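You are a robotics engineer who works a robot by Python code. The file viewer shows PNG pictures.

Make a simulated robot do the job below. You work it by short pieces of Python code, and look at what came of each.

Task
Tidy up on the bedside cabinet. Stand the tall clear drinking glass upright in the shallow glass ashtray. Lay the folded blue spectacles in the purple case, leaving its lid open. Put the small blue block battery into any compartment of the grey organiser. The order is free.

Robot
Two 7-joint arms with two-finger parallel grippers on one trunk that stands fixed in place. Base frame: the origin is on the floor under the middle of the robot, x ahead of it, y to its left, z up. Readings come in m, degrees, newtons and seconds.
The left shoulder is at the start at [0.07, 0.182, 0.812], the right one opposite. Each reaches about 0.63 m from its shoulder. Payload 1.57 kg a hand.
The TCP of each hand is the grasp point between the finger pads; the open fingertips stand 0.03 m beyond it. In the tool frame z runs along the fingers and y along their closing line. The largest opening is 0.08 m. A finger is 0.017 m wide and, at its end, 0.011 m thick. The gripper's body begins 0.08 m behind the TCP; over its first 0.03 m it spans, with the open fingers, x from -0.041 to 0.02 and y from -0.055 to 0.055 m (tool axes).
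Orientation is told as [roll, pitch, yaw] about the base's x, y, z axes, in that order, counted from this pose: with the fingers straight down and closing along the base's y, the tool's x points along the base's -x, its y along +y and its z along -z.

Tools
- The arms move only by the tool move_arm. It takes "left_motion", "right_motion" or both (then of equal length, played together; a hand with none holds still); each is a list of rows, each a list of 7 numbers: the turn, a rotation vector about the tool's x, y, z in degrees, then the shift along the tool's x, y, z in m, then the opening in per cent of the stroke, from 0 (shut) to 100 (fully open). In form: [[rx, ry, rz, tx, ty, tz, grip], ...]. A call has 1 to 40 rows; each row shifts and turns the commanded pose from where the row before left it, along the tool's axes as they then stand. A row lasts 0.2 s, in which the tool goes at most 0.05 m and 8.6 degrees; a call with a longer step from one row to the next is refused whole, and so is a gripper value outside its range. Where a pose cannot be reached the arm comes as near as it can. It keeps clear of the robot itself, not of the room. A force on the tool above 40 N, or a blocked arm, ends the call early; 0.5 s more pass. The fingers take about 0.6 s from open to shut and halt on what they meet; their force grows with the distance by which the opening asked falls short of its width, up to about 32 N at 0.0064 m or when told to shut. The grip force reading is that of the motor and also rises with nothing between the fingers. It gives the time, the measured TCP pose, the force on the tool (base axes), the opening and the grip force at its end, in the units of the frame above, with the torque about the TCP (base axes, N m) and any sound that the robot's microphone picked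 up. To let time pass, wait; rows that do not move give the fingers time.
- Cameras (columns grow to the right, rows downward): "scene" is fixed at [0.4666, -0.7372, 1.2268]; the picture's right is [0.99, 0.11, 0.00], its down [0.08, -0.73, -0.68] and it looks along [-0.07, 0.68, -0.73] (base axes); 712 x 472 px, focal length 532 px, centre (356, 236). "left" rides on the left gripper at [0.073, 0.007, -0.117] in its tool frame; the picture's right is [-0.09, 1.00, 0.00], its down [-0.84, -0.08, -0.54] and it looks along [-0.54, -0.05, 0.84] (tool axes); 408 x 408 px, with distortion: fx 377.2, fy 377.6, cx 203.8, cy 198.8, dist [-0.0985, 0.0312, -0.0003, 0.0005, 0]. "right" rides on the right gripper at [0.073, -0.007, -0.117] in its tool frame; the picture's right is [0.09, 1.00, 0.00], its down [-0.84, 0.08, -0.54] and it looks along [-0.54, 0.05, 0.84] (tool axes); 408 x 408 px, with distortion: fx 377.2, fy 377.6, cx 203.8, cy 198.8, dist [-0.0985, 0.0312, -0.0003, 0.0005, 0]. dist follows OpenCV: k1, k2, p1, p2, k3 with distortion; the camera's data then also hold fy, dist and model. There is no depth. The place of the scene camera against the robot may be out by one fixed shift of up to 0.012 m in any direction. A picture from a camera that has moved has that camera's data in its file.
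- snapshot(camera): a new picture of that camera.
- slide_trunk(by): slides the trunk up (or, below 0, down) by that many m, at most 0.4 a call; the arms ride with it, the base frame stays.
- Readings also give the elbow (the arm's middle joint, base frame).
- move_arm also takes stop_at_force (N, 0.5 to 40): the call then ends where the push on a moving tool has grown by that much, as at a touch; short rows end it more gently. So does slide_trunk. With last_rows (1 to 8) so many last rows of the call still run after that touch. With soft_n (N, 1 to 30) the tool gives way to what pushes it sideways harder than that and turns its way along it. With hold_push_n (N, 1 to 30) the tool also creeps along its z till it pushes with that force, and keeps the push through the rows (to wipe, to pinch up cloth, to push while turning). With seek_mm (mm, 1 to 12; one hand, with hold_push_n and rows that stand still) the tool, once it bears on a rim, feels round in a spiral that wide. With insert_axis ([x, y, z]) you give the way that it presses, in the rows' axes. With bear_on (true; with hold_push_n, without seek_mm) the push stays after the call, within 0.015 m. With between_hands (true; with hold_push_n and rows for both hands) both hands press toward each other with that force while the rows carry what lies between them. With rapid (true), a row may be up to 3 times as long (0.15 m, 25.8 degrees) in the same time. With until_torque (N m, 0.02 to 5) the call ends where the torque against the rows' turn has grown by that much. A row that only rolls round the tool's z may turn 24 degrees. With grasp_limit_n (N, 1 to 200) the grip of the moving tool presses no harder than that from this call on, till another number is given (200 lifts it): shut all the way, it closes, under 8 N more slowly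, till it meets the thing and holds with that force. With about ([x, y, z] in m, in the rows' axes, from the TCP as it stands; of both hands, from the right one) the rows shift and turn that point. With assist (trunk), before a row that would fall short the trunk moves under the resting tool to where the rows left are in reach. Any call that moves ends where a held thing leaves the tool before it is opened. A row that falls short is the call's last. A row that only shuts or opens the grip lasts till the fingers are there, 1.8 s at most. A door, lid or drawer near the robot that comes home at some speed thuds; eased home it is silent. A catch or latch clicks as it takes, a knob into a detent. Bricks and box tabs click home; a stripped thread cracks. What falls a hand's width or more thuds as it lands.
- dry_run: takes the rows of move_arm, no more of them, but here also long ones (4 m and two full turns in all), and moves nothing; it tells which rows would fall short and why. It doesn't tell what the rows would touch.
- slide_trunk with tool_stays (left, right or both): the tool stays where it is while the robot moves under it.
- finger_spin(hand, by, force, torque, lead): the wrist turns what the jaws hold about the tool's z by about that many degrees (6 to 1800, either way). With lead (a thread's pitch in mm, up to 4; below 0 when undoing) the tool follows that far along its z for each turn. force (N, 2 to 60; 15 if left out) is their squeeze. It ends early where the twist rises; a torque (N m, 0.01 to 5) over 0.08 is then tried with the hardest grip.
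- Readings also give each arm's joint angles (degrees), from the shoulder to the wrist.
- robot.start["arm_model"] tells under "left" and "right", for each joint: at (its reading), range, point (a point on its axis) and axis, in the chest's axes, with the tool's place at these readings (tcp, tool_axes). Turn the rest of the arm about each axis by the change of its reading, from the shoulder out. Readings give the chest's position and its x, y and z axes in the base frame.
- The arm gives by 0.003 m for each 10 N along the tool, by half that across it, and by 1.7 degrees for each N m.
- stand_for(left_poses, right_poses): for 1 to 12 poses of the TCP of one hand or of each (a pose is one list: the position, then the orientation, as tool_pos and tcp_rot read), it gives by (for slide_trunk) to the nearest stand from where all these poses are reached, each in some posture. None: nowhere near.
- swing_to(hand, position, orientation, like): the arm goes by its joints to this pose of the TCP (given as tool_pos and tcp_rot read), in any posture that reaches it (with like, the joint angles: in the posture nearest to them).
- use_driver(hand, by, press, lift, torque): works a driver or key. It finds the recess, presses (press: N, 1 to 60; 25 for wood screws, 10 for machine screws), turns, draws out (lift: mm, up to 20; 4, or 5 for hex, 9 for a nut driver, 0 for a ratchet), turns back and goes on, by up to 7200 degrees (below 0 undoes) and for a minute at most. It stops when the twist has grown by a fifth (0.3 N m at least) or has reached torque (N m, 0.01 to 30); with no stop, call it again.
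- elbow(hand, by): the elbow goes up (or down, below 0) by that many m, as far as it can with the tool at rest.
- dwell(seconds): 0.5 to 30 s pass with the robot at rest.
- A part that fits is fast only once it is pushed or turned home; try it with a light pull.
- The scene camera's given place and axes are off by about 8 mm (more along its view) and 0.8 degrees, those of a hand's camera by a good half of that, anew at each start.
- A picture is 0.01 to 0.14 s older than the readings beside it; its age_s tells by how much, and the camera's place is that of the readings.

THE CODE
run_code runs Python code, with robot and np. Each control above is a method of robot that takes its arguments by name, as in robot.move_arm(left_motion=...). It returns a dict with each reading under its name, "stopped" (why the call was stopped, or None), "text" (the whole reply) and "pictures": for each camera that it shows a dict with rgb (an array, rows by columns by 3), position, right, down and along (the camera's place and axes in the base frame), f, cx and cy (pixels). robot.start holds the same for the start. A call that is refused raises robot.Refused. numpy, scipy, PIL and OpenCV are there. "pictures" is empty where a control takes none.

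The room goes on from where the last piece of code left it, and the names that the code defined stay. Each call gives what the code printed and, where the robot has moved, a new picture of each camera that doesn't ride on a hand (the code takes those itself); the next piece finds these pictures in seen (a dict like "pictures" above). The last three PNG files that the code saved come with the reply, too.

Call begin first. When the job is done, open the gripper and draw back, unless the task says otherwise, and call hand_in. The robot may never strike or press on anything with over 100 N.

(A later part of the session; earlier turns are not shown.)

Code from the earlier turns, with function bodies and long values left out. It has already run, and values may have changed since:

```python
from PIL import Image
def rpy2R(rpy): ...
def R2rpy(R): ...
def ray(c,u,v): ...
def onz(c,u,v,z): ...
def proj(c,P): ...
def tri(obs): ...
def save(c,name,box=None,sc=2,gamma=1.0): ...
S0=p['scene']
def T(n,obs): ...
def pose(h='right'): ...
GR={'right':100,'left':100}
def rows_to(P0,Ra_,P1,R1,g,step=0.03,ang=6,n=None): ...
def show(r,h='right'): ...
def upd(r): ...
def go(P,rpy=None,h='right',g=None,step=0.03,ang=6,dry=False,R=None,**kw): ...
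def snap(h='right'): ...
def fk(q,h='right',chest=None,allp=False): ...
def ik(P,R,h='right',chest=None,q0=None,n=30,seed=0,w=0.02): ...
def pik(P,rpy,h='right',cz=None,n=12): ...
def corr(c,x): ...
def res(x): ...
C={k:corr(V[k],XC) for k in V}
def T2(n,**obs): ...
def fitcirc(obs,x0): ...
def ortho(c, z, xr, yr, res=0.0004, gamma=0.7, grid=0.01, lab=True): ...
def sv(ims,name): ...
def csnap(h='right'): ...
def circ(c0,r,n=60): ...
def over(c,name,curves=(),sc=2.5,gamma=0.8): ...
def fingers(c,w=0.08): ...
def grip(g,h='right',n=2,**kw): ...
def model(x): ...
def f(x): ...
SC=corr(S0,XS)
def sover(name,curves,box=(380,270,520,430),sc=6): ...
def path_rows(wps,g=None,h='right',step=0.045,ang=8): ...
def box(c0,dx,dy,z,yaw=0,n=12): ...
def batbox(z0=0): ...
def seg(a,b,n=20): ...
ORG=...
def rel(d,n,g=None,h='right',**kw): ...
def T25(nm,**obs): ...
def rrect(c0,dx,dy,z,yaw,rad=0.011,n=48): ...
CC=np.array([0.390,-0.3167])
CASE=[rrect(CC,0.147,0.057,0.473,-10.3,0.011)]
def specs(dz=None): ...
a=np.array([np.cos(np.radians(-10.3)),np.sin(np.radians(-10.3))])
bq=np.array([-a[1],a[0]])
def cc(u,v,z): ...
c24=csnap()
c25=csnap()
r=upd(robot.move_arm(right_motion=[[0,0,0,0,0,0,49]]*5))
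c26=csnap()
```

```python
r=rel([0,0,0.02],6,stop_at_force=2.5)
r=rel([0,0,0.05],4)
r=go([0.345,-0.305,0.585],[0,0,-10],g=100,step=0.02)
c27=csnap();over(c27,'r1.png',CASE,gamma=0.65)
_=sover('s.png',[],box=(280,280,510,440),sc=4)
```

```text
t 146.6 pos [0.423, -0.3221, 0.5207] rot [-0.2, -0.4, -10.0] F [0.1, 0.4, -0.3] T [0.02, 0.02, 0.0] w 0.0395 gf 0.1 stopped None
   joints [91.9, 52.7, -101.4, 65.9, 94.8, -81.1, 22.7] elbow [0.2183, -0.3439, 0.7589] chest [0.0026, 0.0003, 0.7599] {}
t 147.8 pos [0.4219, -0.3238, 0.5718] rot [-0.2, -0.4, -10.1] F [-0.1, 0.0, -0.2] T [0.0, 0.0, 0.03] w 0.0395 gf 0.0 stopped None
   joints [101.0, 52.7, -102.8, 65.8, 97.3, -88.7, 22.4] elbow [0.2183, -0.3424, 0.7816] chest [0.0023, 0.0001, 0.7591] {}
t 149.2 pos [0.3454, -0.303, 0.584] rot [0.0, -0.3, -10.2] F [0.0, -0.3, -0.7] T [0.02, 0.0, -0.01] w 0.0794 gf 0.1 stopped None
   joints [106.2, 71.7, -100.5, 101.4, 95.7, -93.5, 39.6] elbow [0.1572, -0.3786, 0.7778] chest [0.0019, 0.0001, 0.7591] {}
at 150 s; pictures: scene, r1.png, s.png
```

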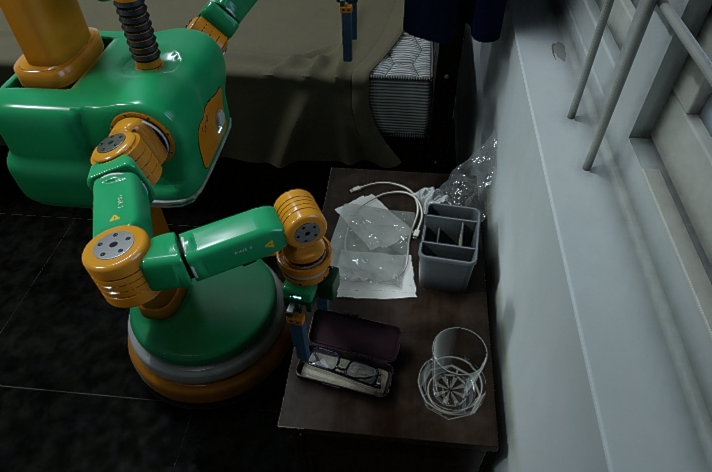

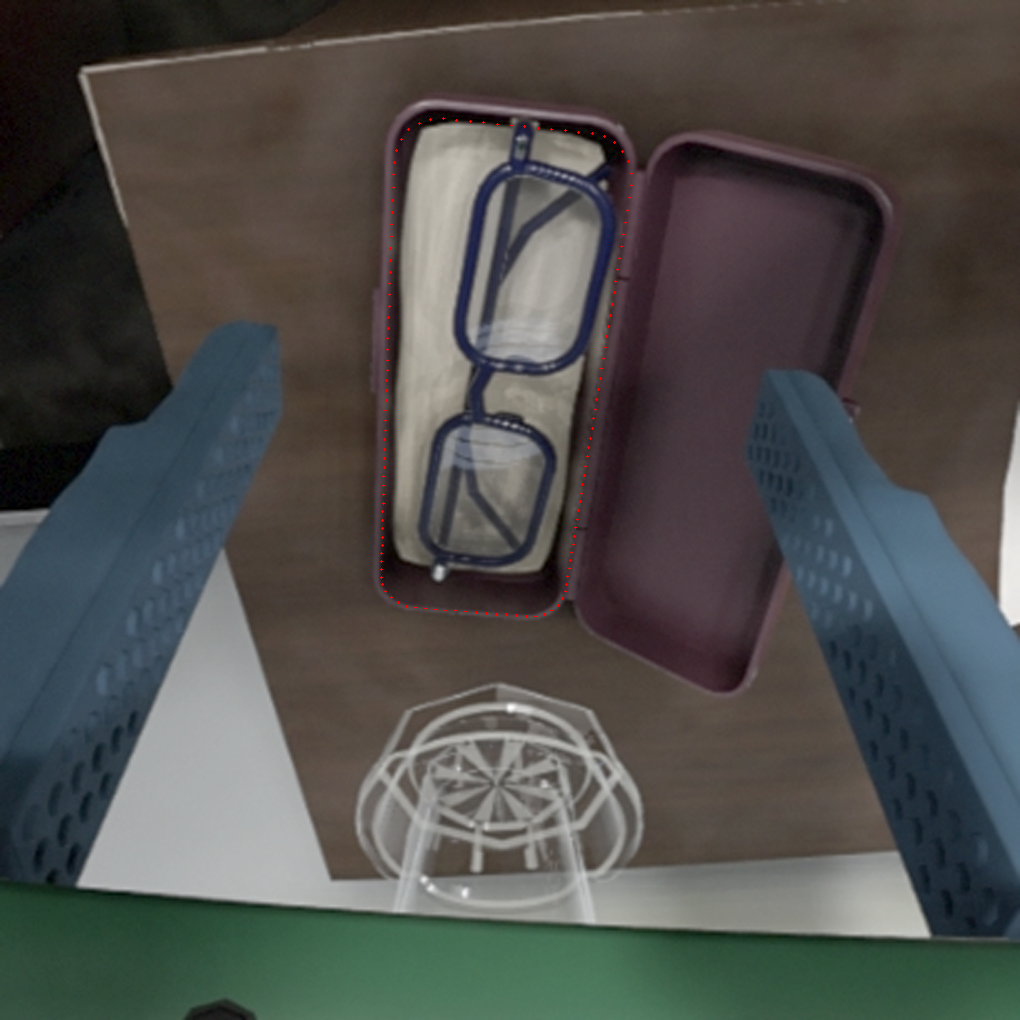

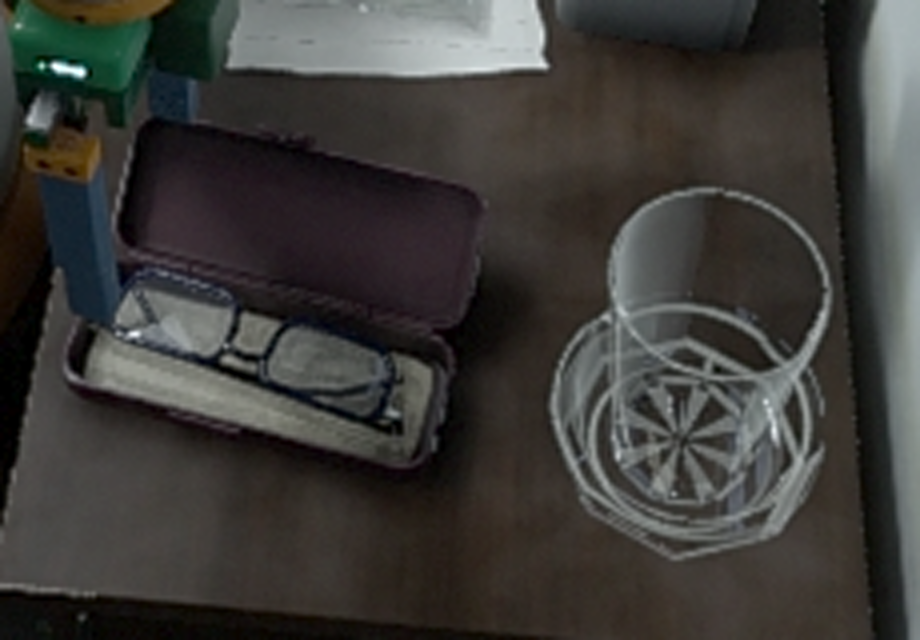

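```python
C['t']=c27
r=go([0.385,-0.335,0.575],[0,0,75])
C['u']=csnap();over(C['u'],'r1.png',CASE,gamma=0.65)
r=go([0.385,-0.385,0.555],[0,-28,80],dry=True)
```

```text
t 156.6 pos [0.3849, -0.335, 0.5754] rot [0.7, 0.3, 75.0] F [-0.2, 0.0, -0.1] T [-0.04, -0.02, -0.02] w 0.0794 gf 0.0 stopped None
   joints [98.5, 63.6, -96.5, 79.3, 93.5, -92.3, -59.5] elbow [0.1854, -0.367, 0.7784] chest [0.0005, -0.0002, 0.7631] {}
every row is in reach
at 158 s; pictures: scene, r1.png
```

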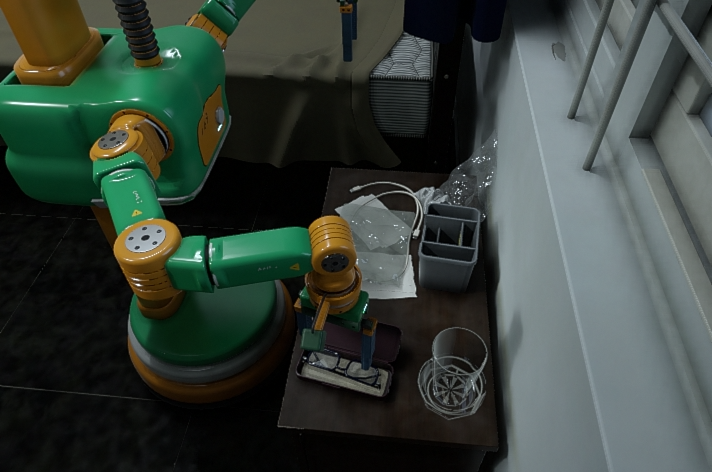

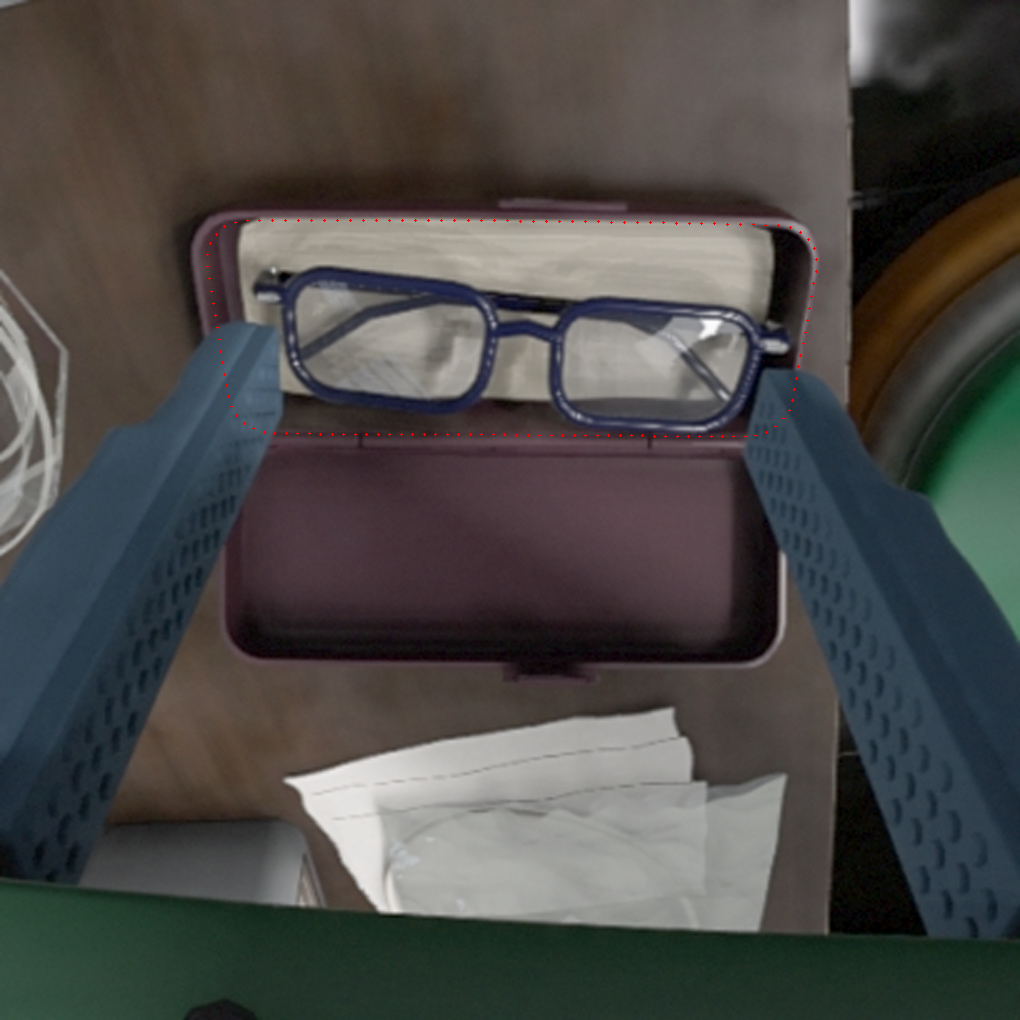

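```python
for nm,ob in (('near hinge',dict(t=(521,143),u=(777,346))),('far hinge',dict(t=(439,571),u=(265,294))),('bridge',dict(t=(475,393),u=(527,327))),('hinge mark near',dict(t=(622,278),u=(650,441))),('hinge mark far',dict(t=(580,528),u=(361,440)))):
    Q=T25(nm,**ob);print('    case frame',np.round([(Q[:2]-CC)@a,(Q[:2]-CC)@bq],4))
r=upd(robot.dwell(seconds=3))
c28=csnap()
d=np.abs(c28['rgb'].astype(int)-C['u']['rgb'].astype(int)).sum(2)
print('mean diff',d[90:180,90:330].mean(),'ref',d[200:260,120:280].mean())
over(c28,'r1.png',gamma=0.65)
```

```text
near hinge [ 0.3231 -0.3023  0.4706] [[1.6, 1.5], [1.4, -1.6]]
    case frame [-0.0684  0.0022]
far hinge [ 0.4475 -0.3377  0.4712] [[0.7, 0.8], [0.7, -1.1]]
    case frame [ 0.0603 -0.0104]
bridge [ 0.3853 -0.3199  0.4759] [[0.9, 0.9], [0.8, -1.1]]
    case frame [-0.004  -0.0039]
hinge mark near [ 0.3583 -0.2796  0.4705] [[0.7, 0.7], [0.6, -0.8]]
    case frame [-0.0379  0.0308]
hinge mark far [ 0.4344 -0.2939  0.4717] [[0.5, 0.6], [0.5, -0.8]]
    case frame [0.0396 0.0304]
mean diff 19.269444444444446 ref 7.006875
at 164 s; pictures: scene, r1.png
```

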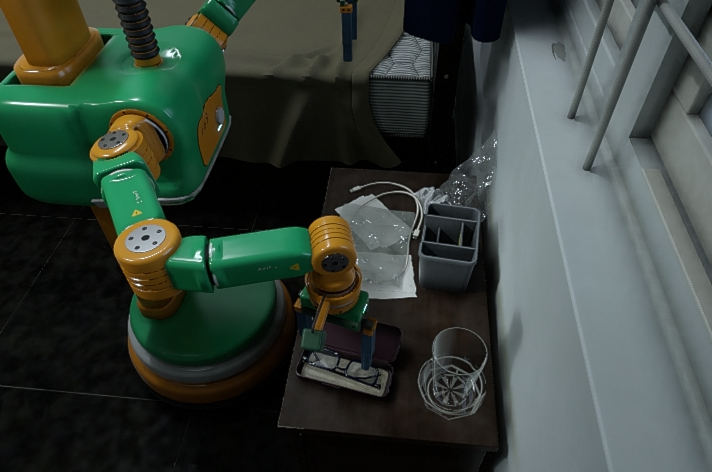

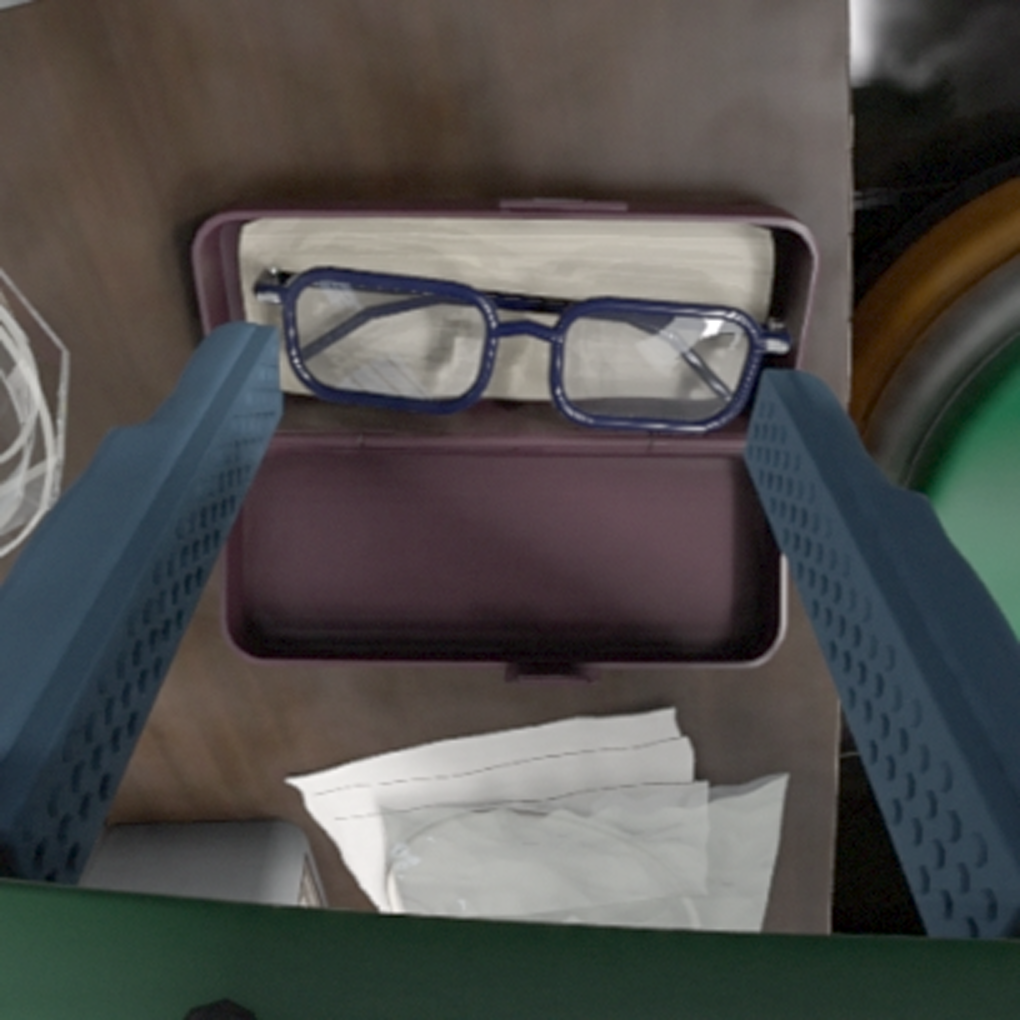

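```python
r=go([0.40,-0.20,0.66],[0,0,20])
r=go([0.46,-0.075,0.68],[0,-10,-5])
c29=csnap();over(c29,'r1.png',ORG,gamma=0.65)
r=go([0.36,-0.22,0.70],[0,0,0])
r=go([0.26,-0.32,0.70],[0,0,0])
r=upd(robot.dwell(seconds=2));show(r,'left')
c30=csnap();over(c30,'r2.png',gamma=0.7)
sc=snap('scene')
both=np.concatenate([S0['rgb'][150:460,260:520],sc['rgb'][150:460,260:520]],1)
Image.fromarray((255*(both/255.)**0.7).astype(np.uint8)).resize((1560,930),Image.LANCZOS).save('cmp.png')
```

```text
t 169.0 pos [0.3998, -0.2015, 0.6603] rot [0.3, -0.1, 20.0] F [0.7, -0.6, -0.2] T [0.0, -0.02, -0.06] w 0.0794 gf 0.0 stopped None
   joints [109.8, 42.8, -92.5, 82.6, 103.3, -102.3, 21.0] elbow [0.2347, -0.3155, 0.8234] chest [0.0006, 0.0002, 0.7629] {}
t 170.6 pos [0.4589, -0.0723, 0.6787] rot [-0.1, -10.3, -4.9] F [-0.3, -0.7, 0.1] T [-0.01, 0.0, 0.0] w 0.0794 gf 0.1 stopped None
   joints [110.2, 11.7, -91.3, 59.4, 97.3, -96.0, 52.7] elbow [0.2762, -0.2045, 0.8408] chest [0.0025, 0.0012, 0.7634] {}
t 172.3 pos [0.3616, -0.2224, 0.7011] rot [0.3, -0.2, 0.2] F [1.0, -0.1, -0.8] T [-0.01, 0.02, 0.02] w 0.0794 gf 0.0 stopped None
   joints [120.7, 50.5, -95.0, 90.9, 110.3, -107.7, 42.7] elbow [0.2048, -0.335, 0.8405] chest [0.0011, -0.0007, 0.763] {}
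t 174.0 pos [0.2614, -0.3187, 0.7022] rot [-0.2, 0.6, 0.1] F [0.4, 0.0, 0.5] T [0.03, 0.04, -0.01] w 0.0794 gf 0.1 stopped None
   joints [169.3, 78.1, -136.9, 110.0, 114.0, -115.4, 30.9] elbow [0.0962, -0.3911, 0.8172] chest [0.0008, -0.0009, 0.7626] {}
t 176.0 pos [0.3421, 0.2614, 0.7446] rot [-0.1, 0.1, 0.1] F [0.4, 0.4, -0.4] T [0.02, 0.02, -0.01] w 0.0799 gf 0.1 stopped None
   joints [135.9, 52.8, -105.9, 84.0, -64.4, 113.7, -147.2] elbow [0.1757, 0.3435, 0.865] chest [0.0007, -0.001, 0.7627] {}
at 176 s; pictures: scene, r1.png, r2.png, cmp.png
```

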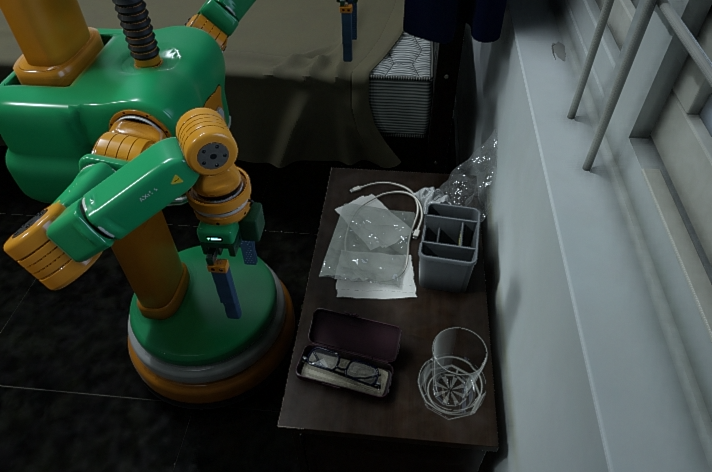

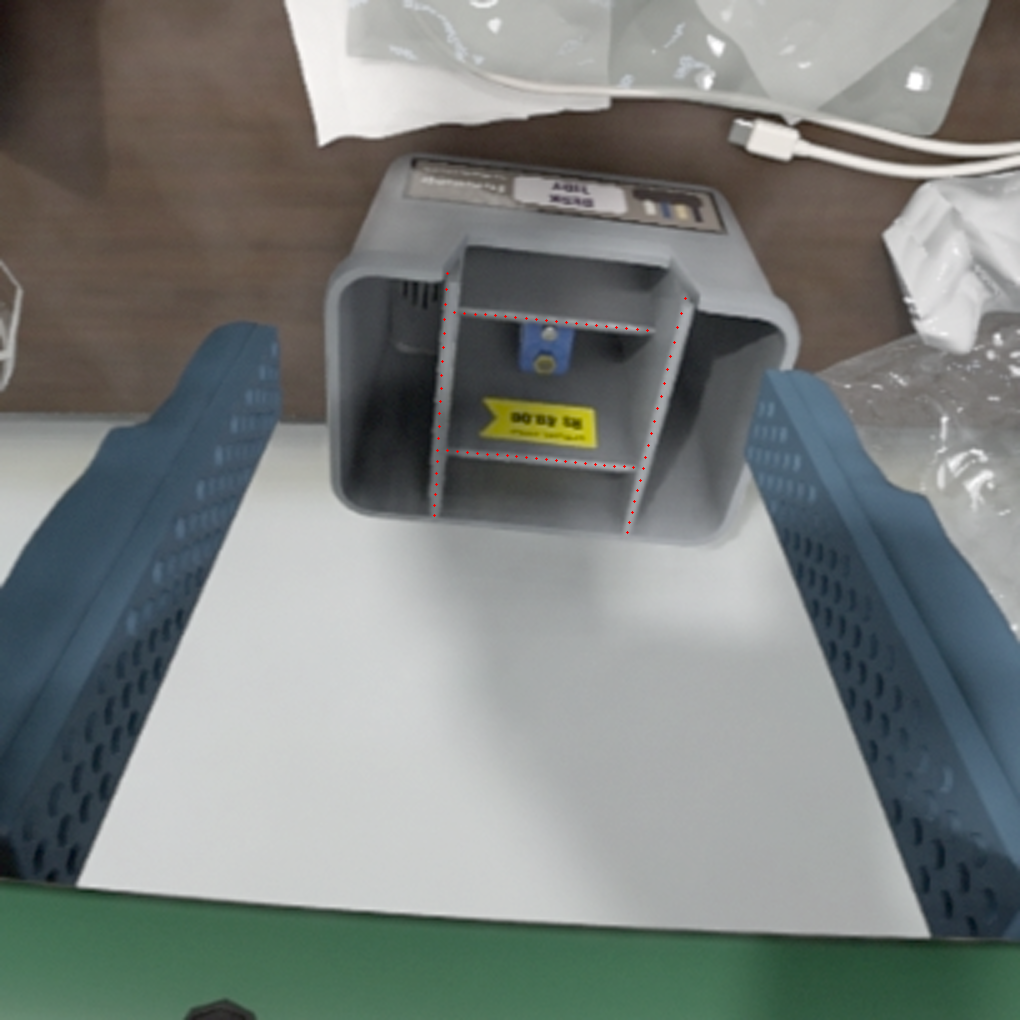

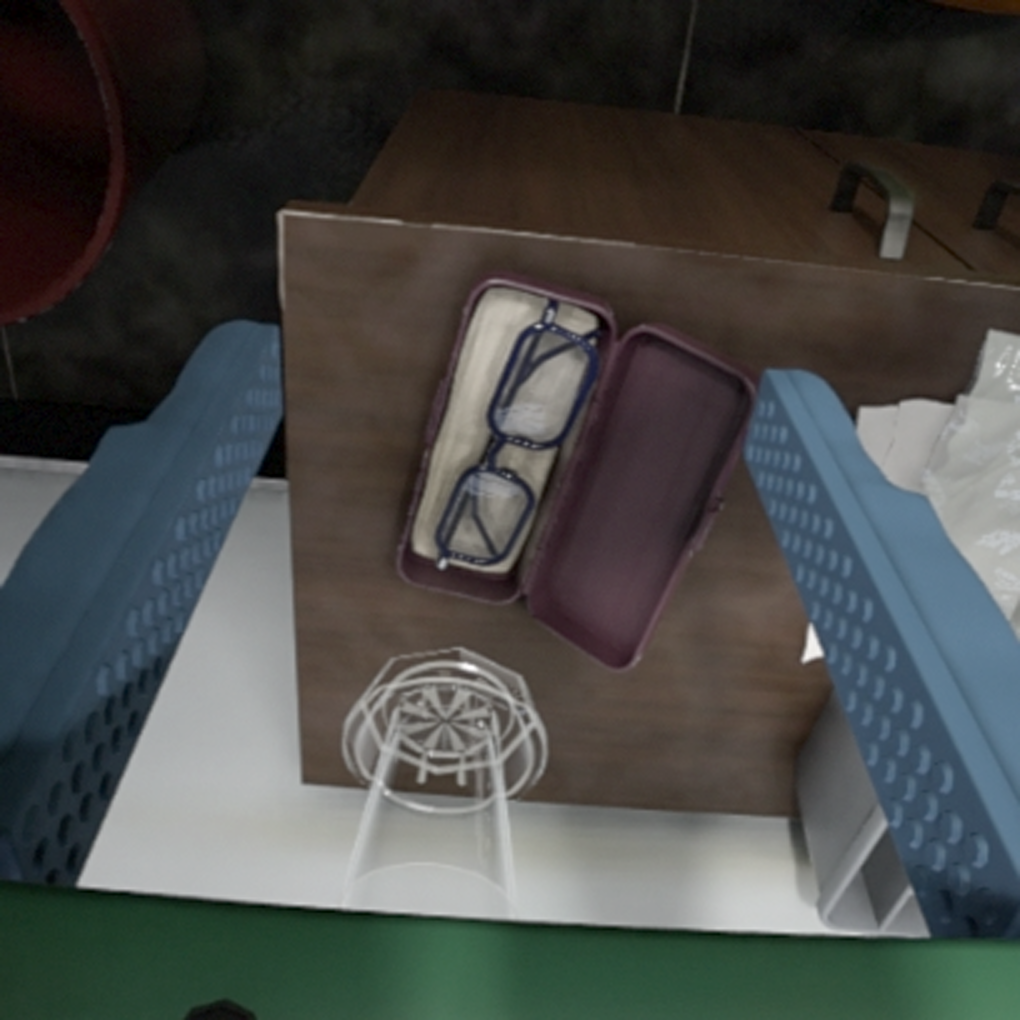

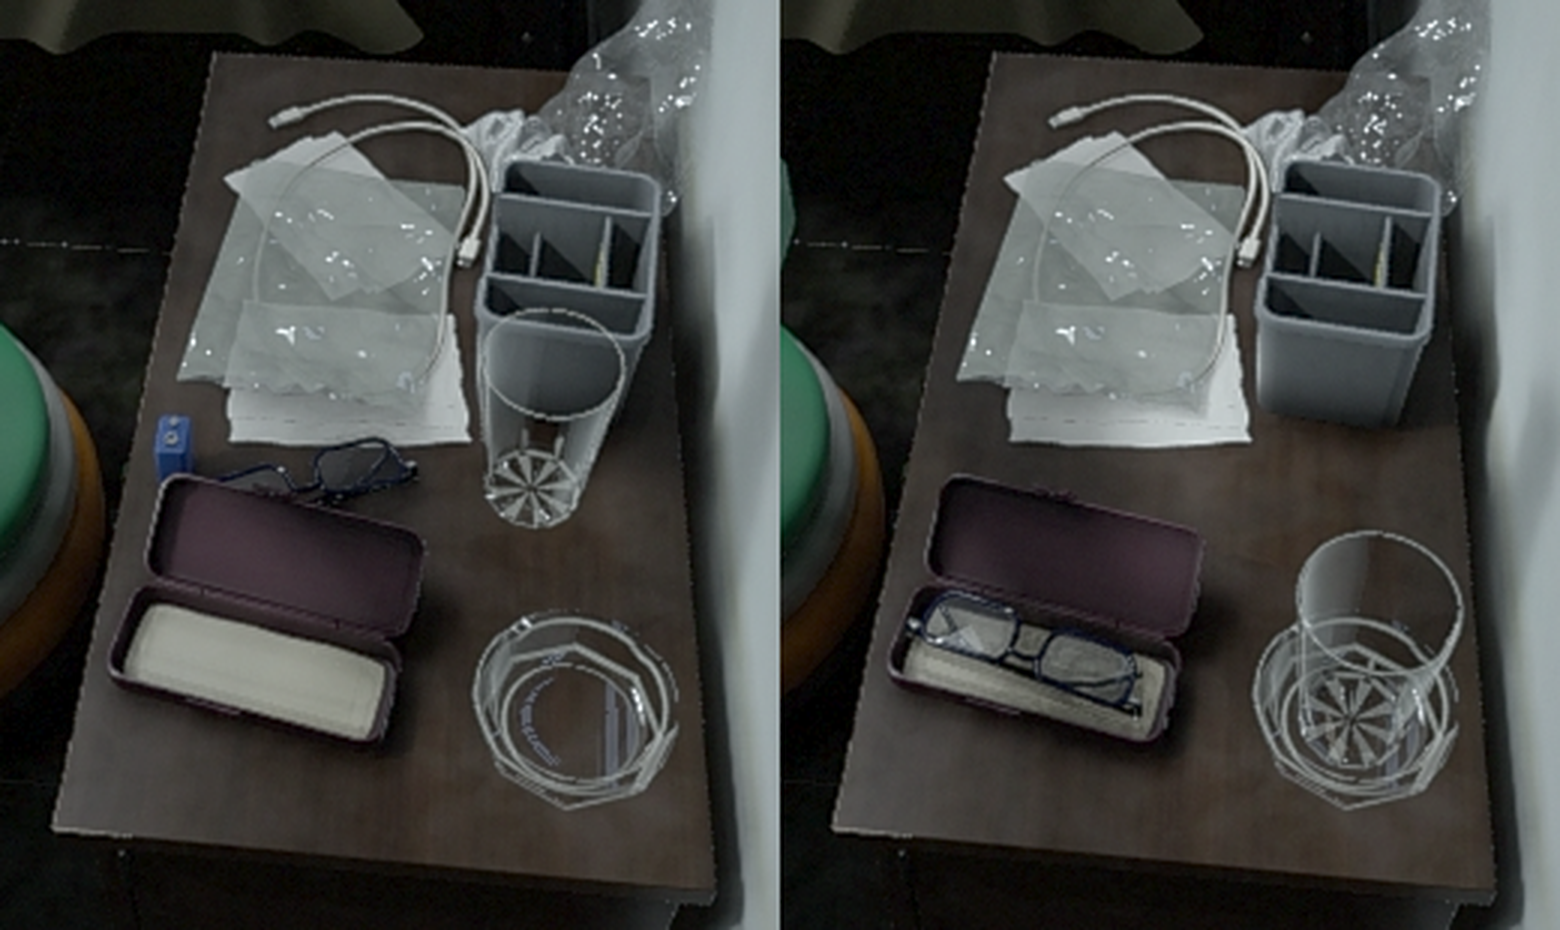

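Request:
hand_in()

```text
Handed in.
```

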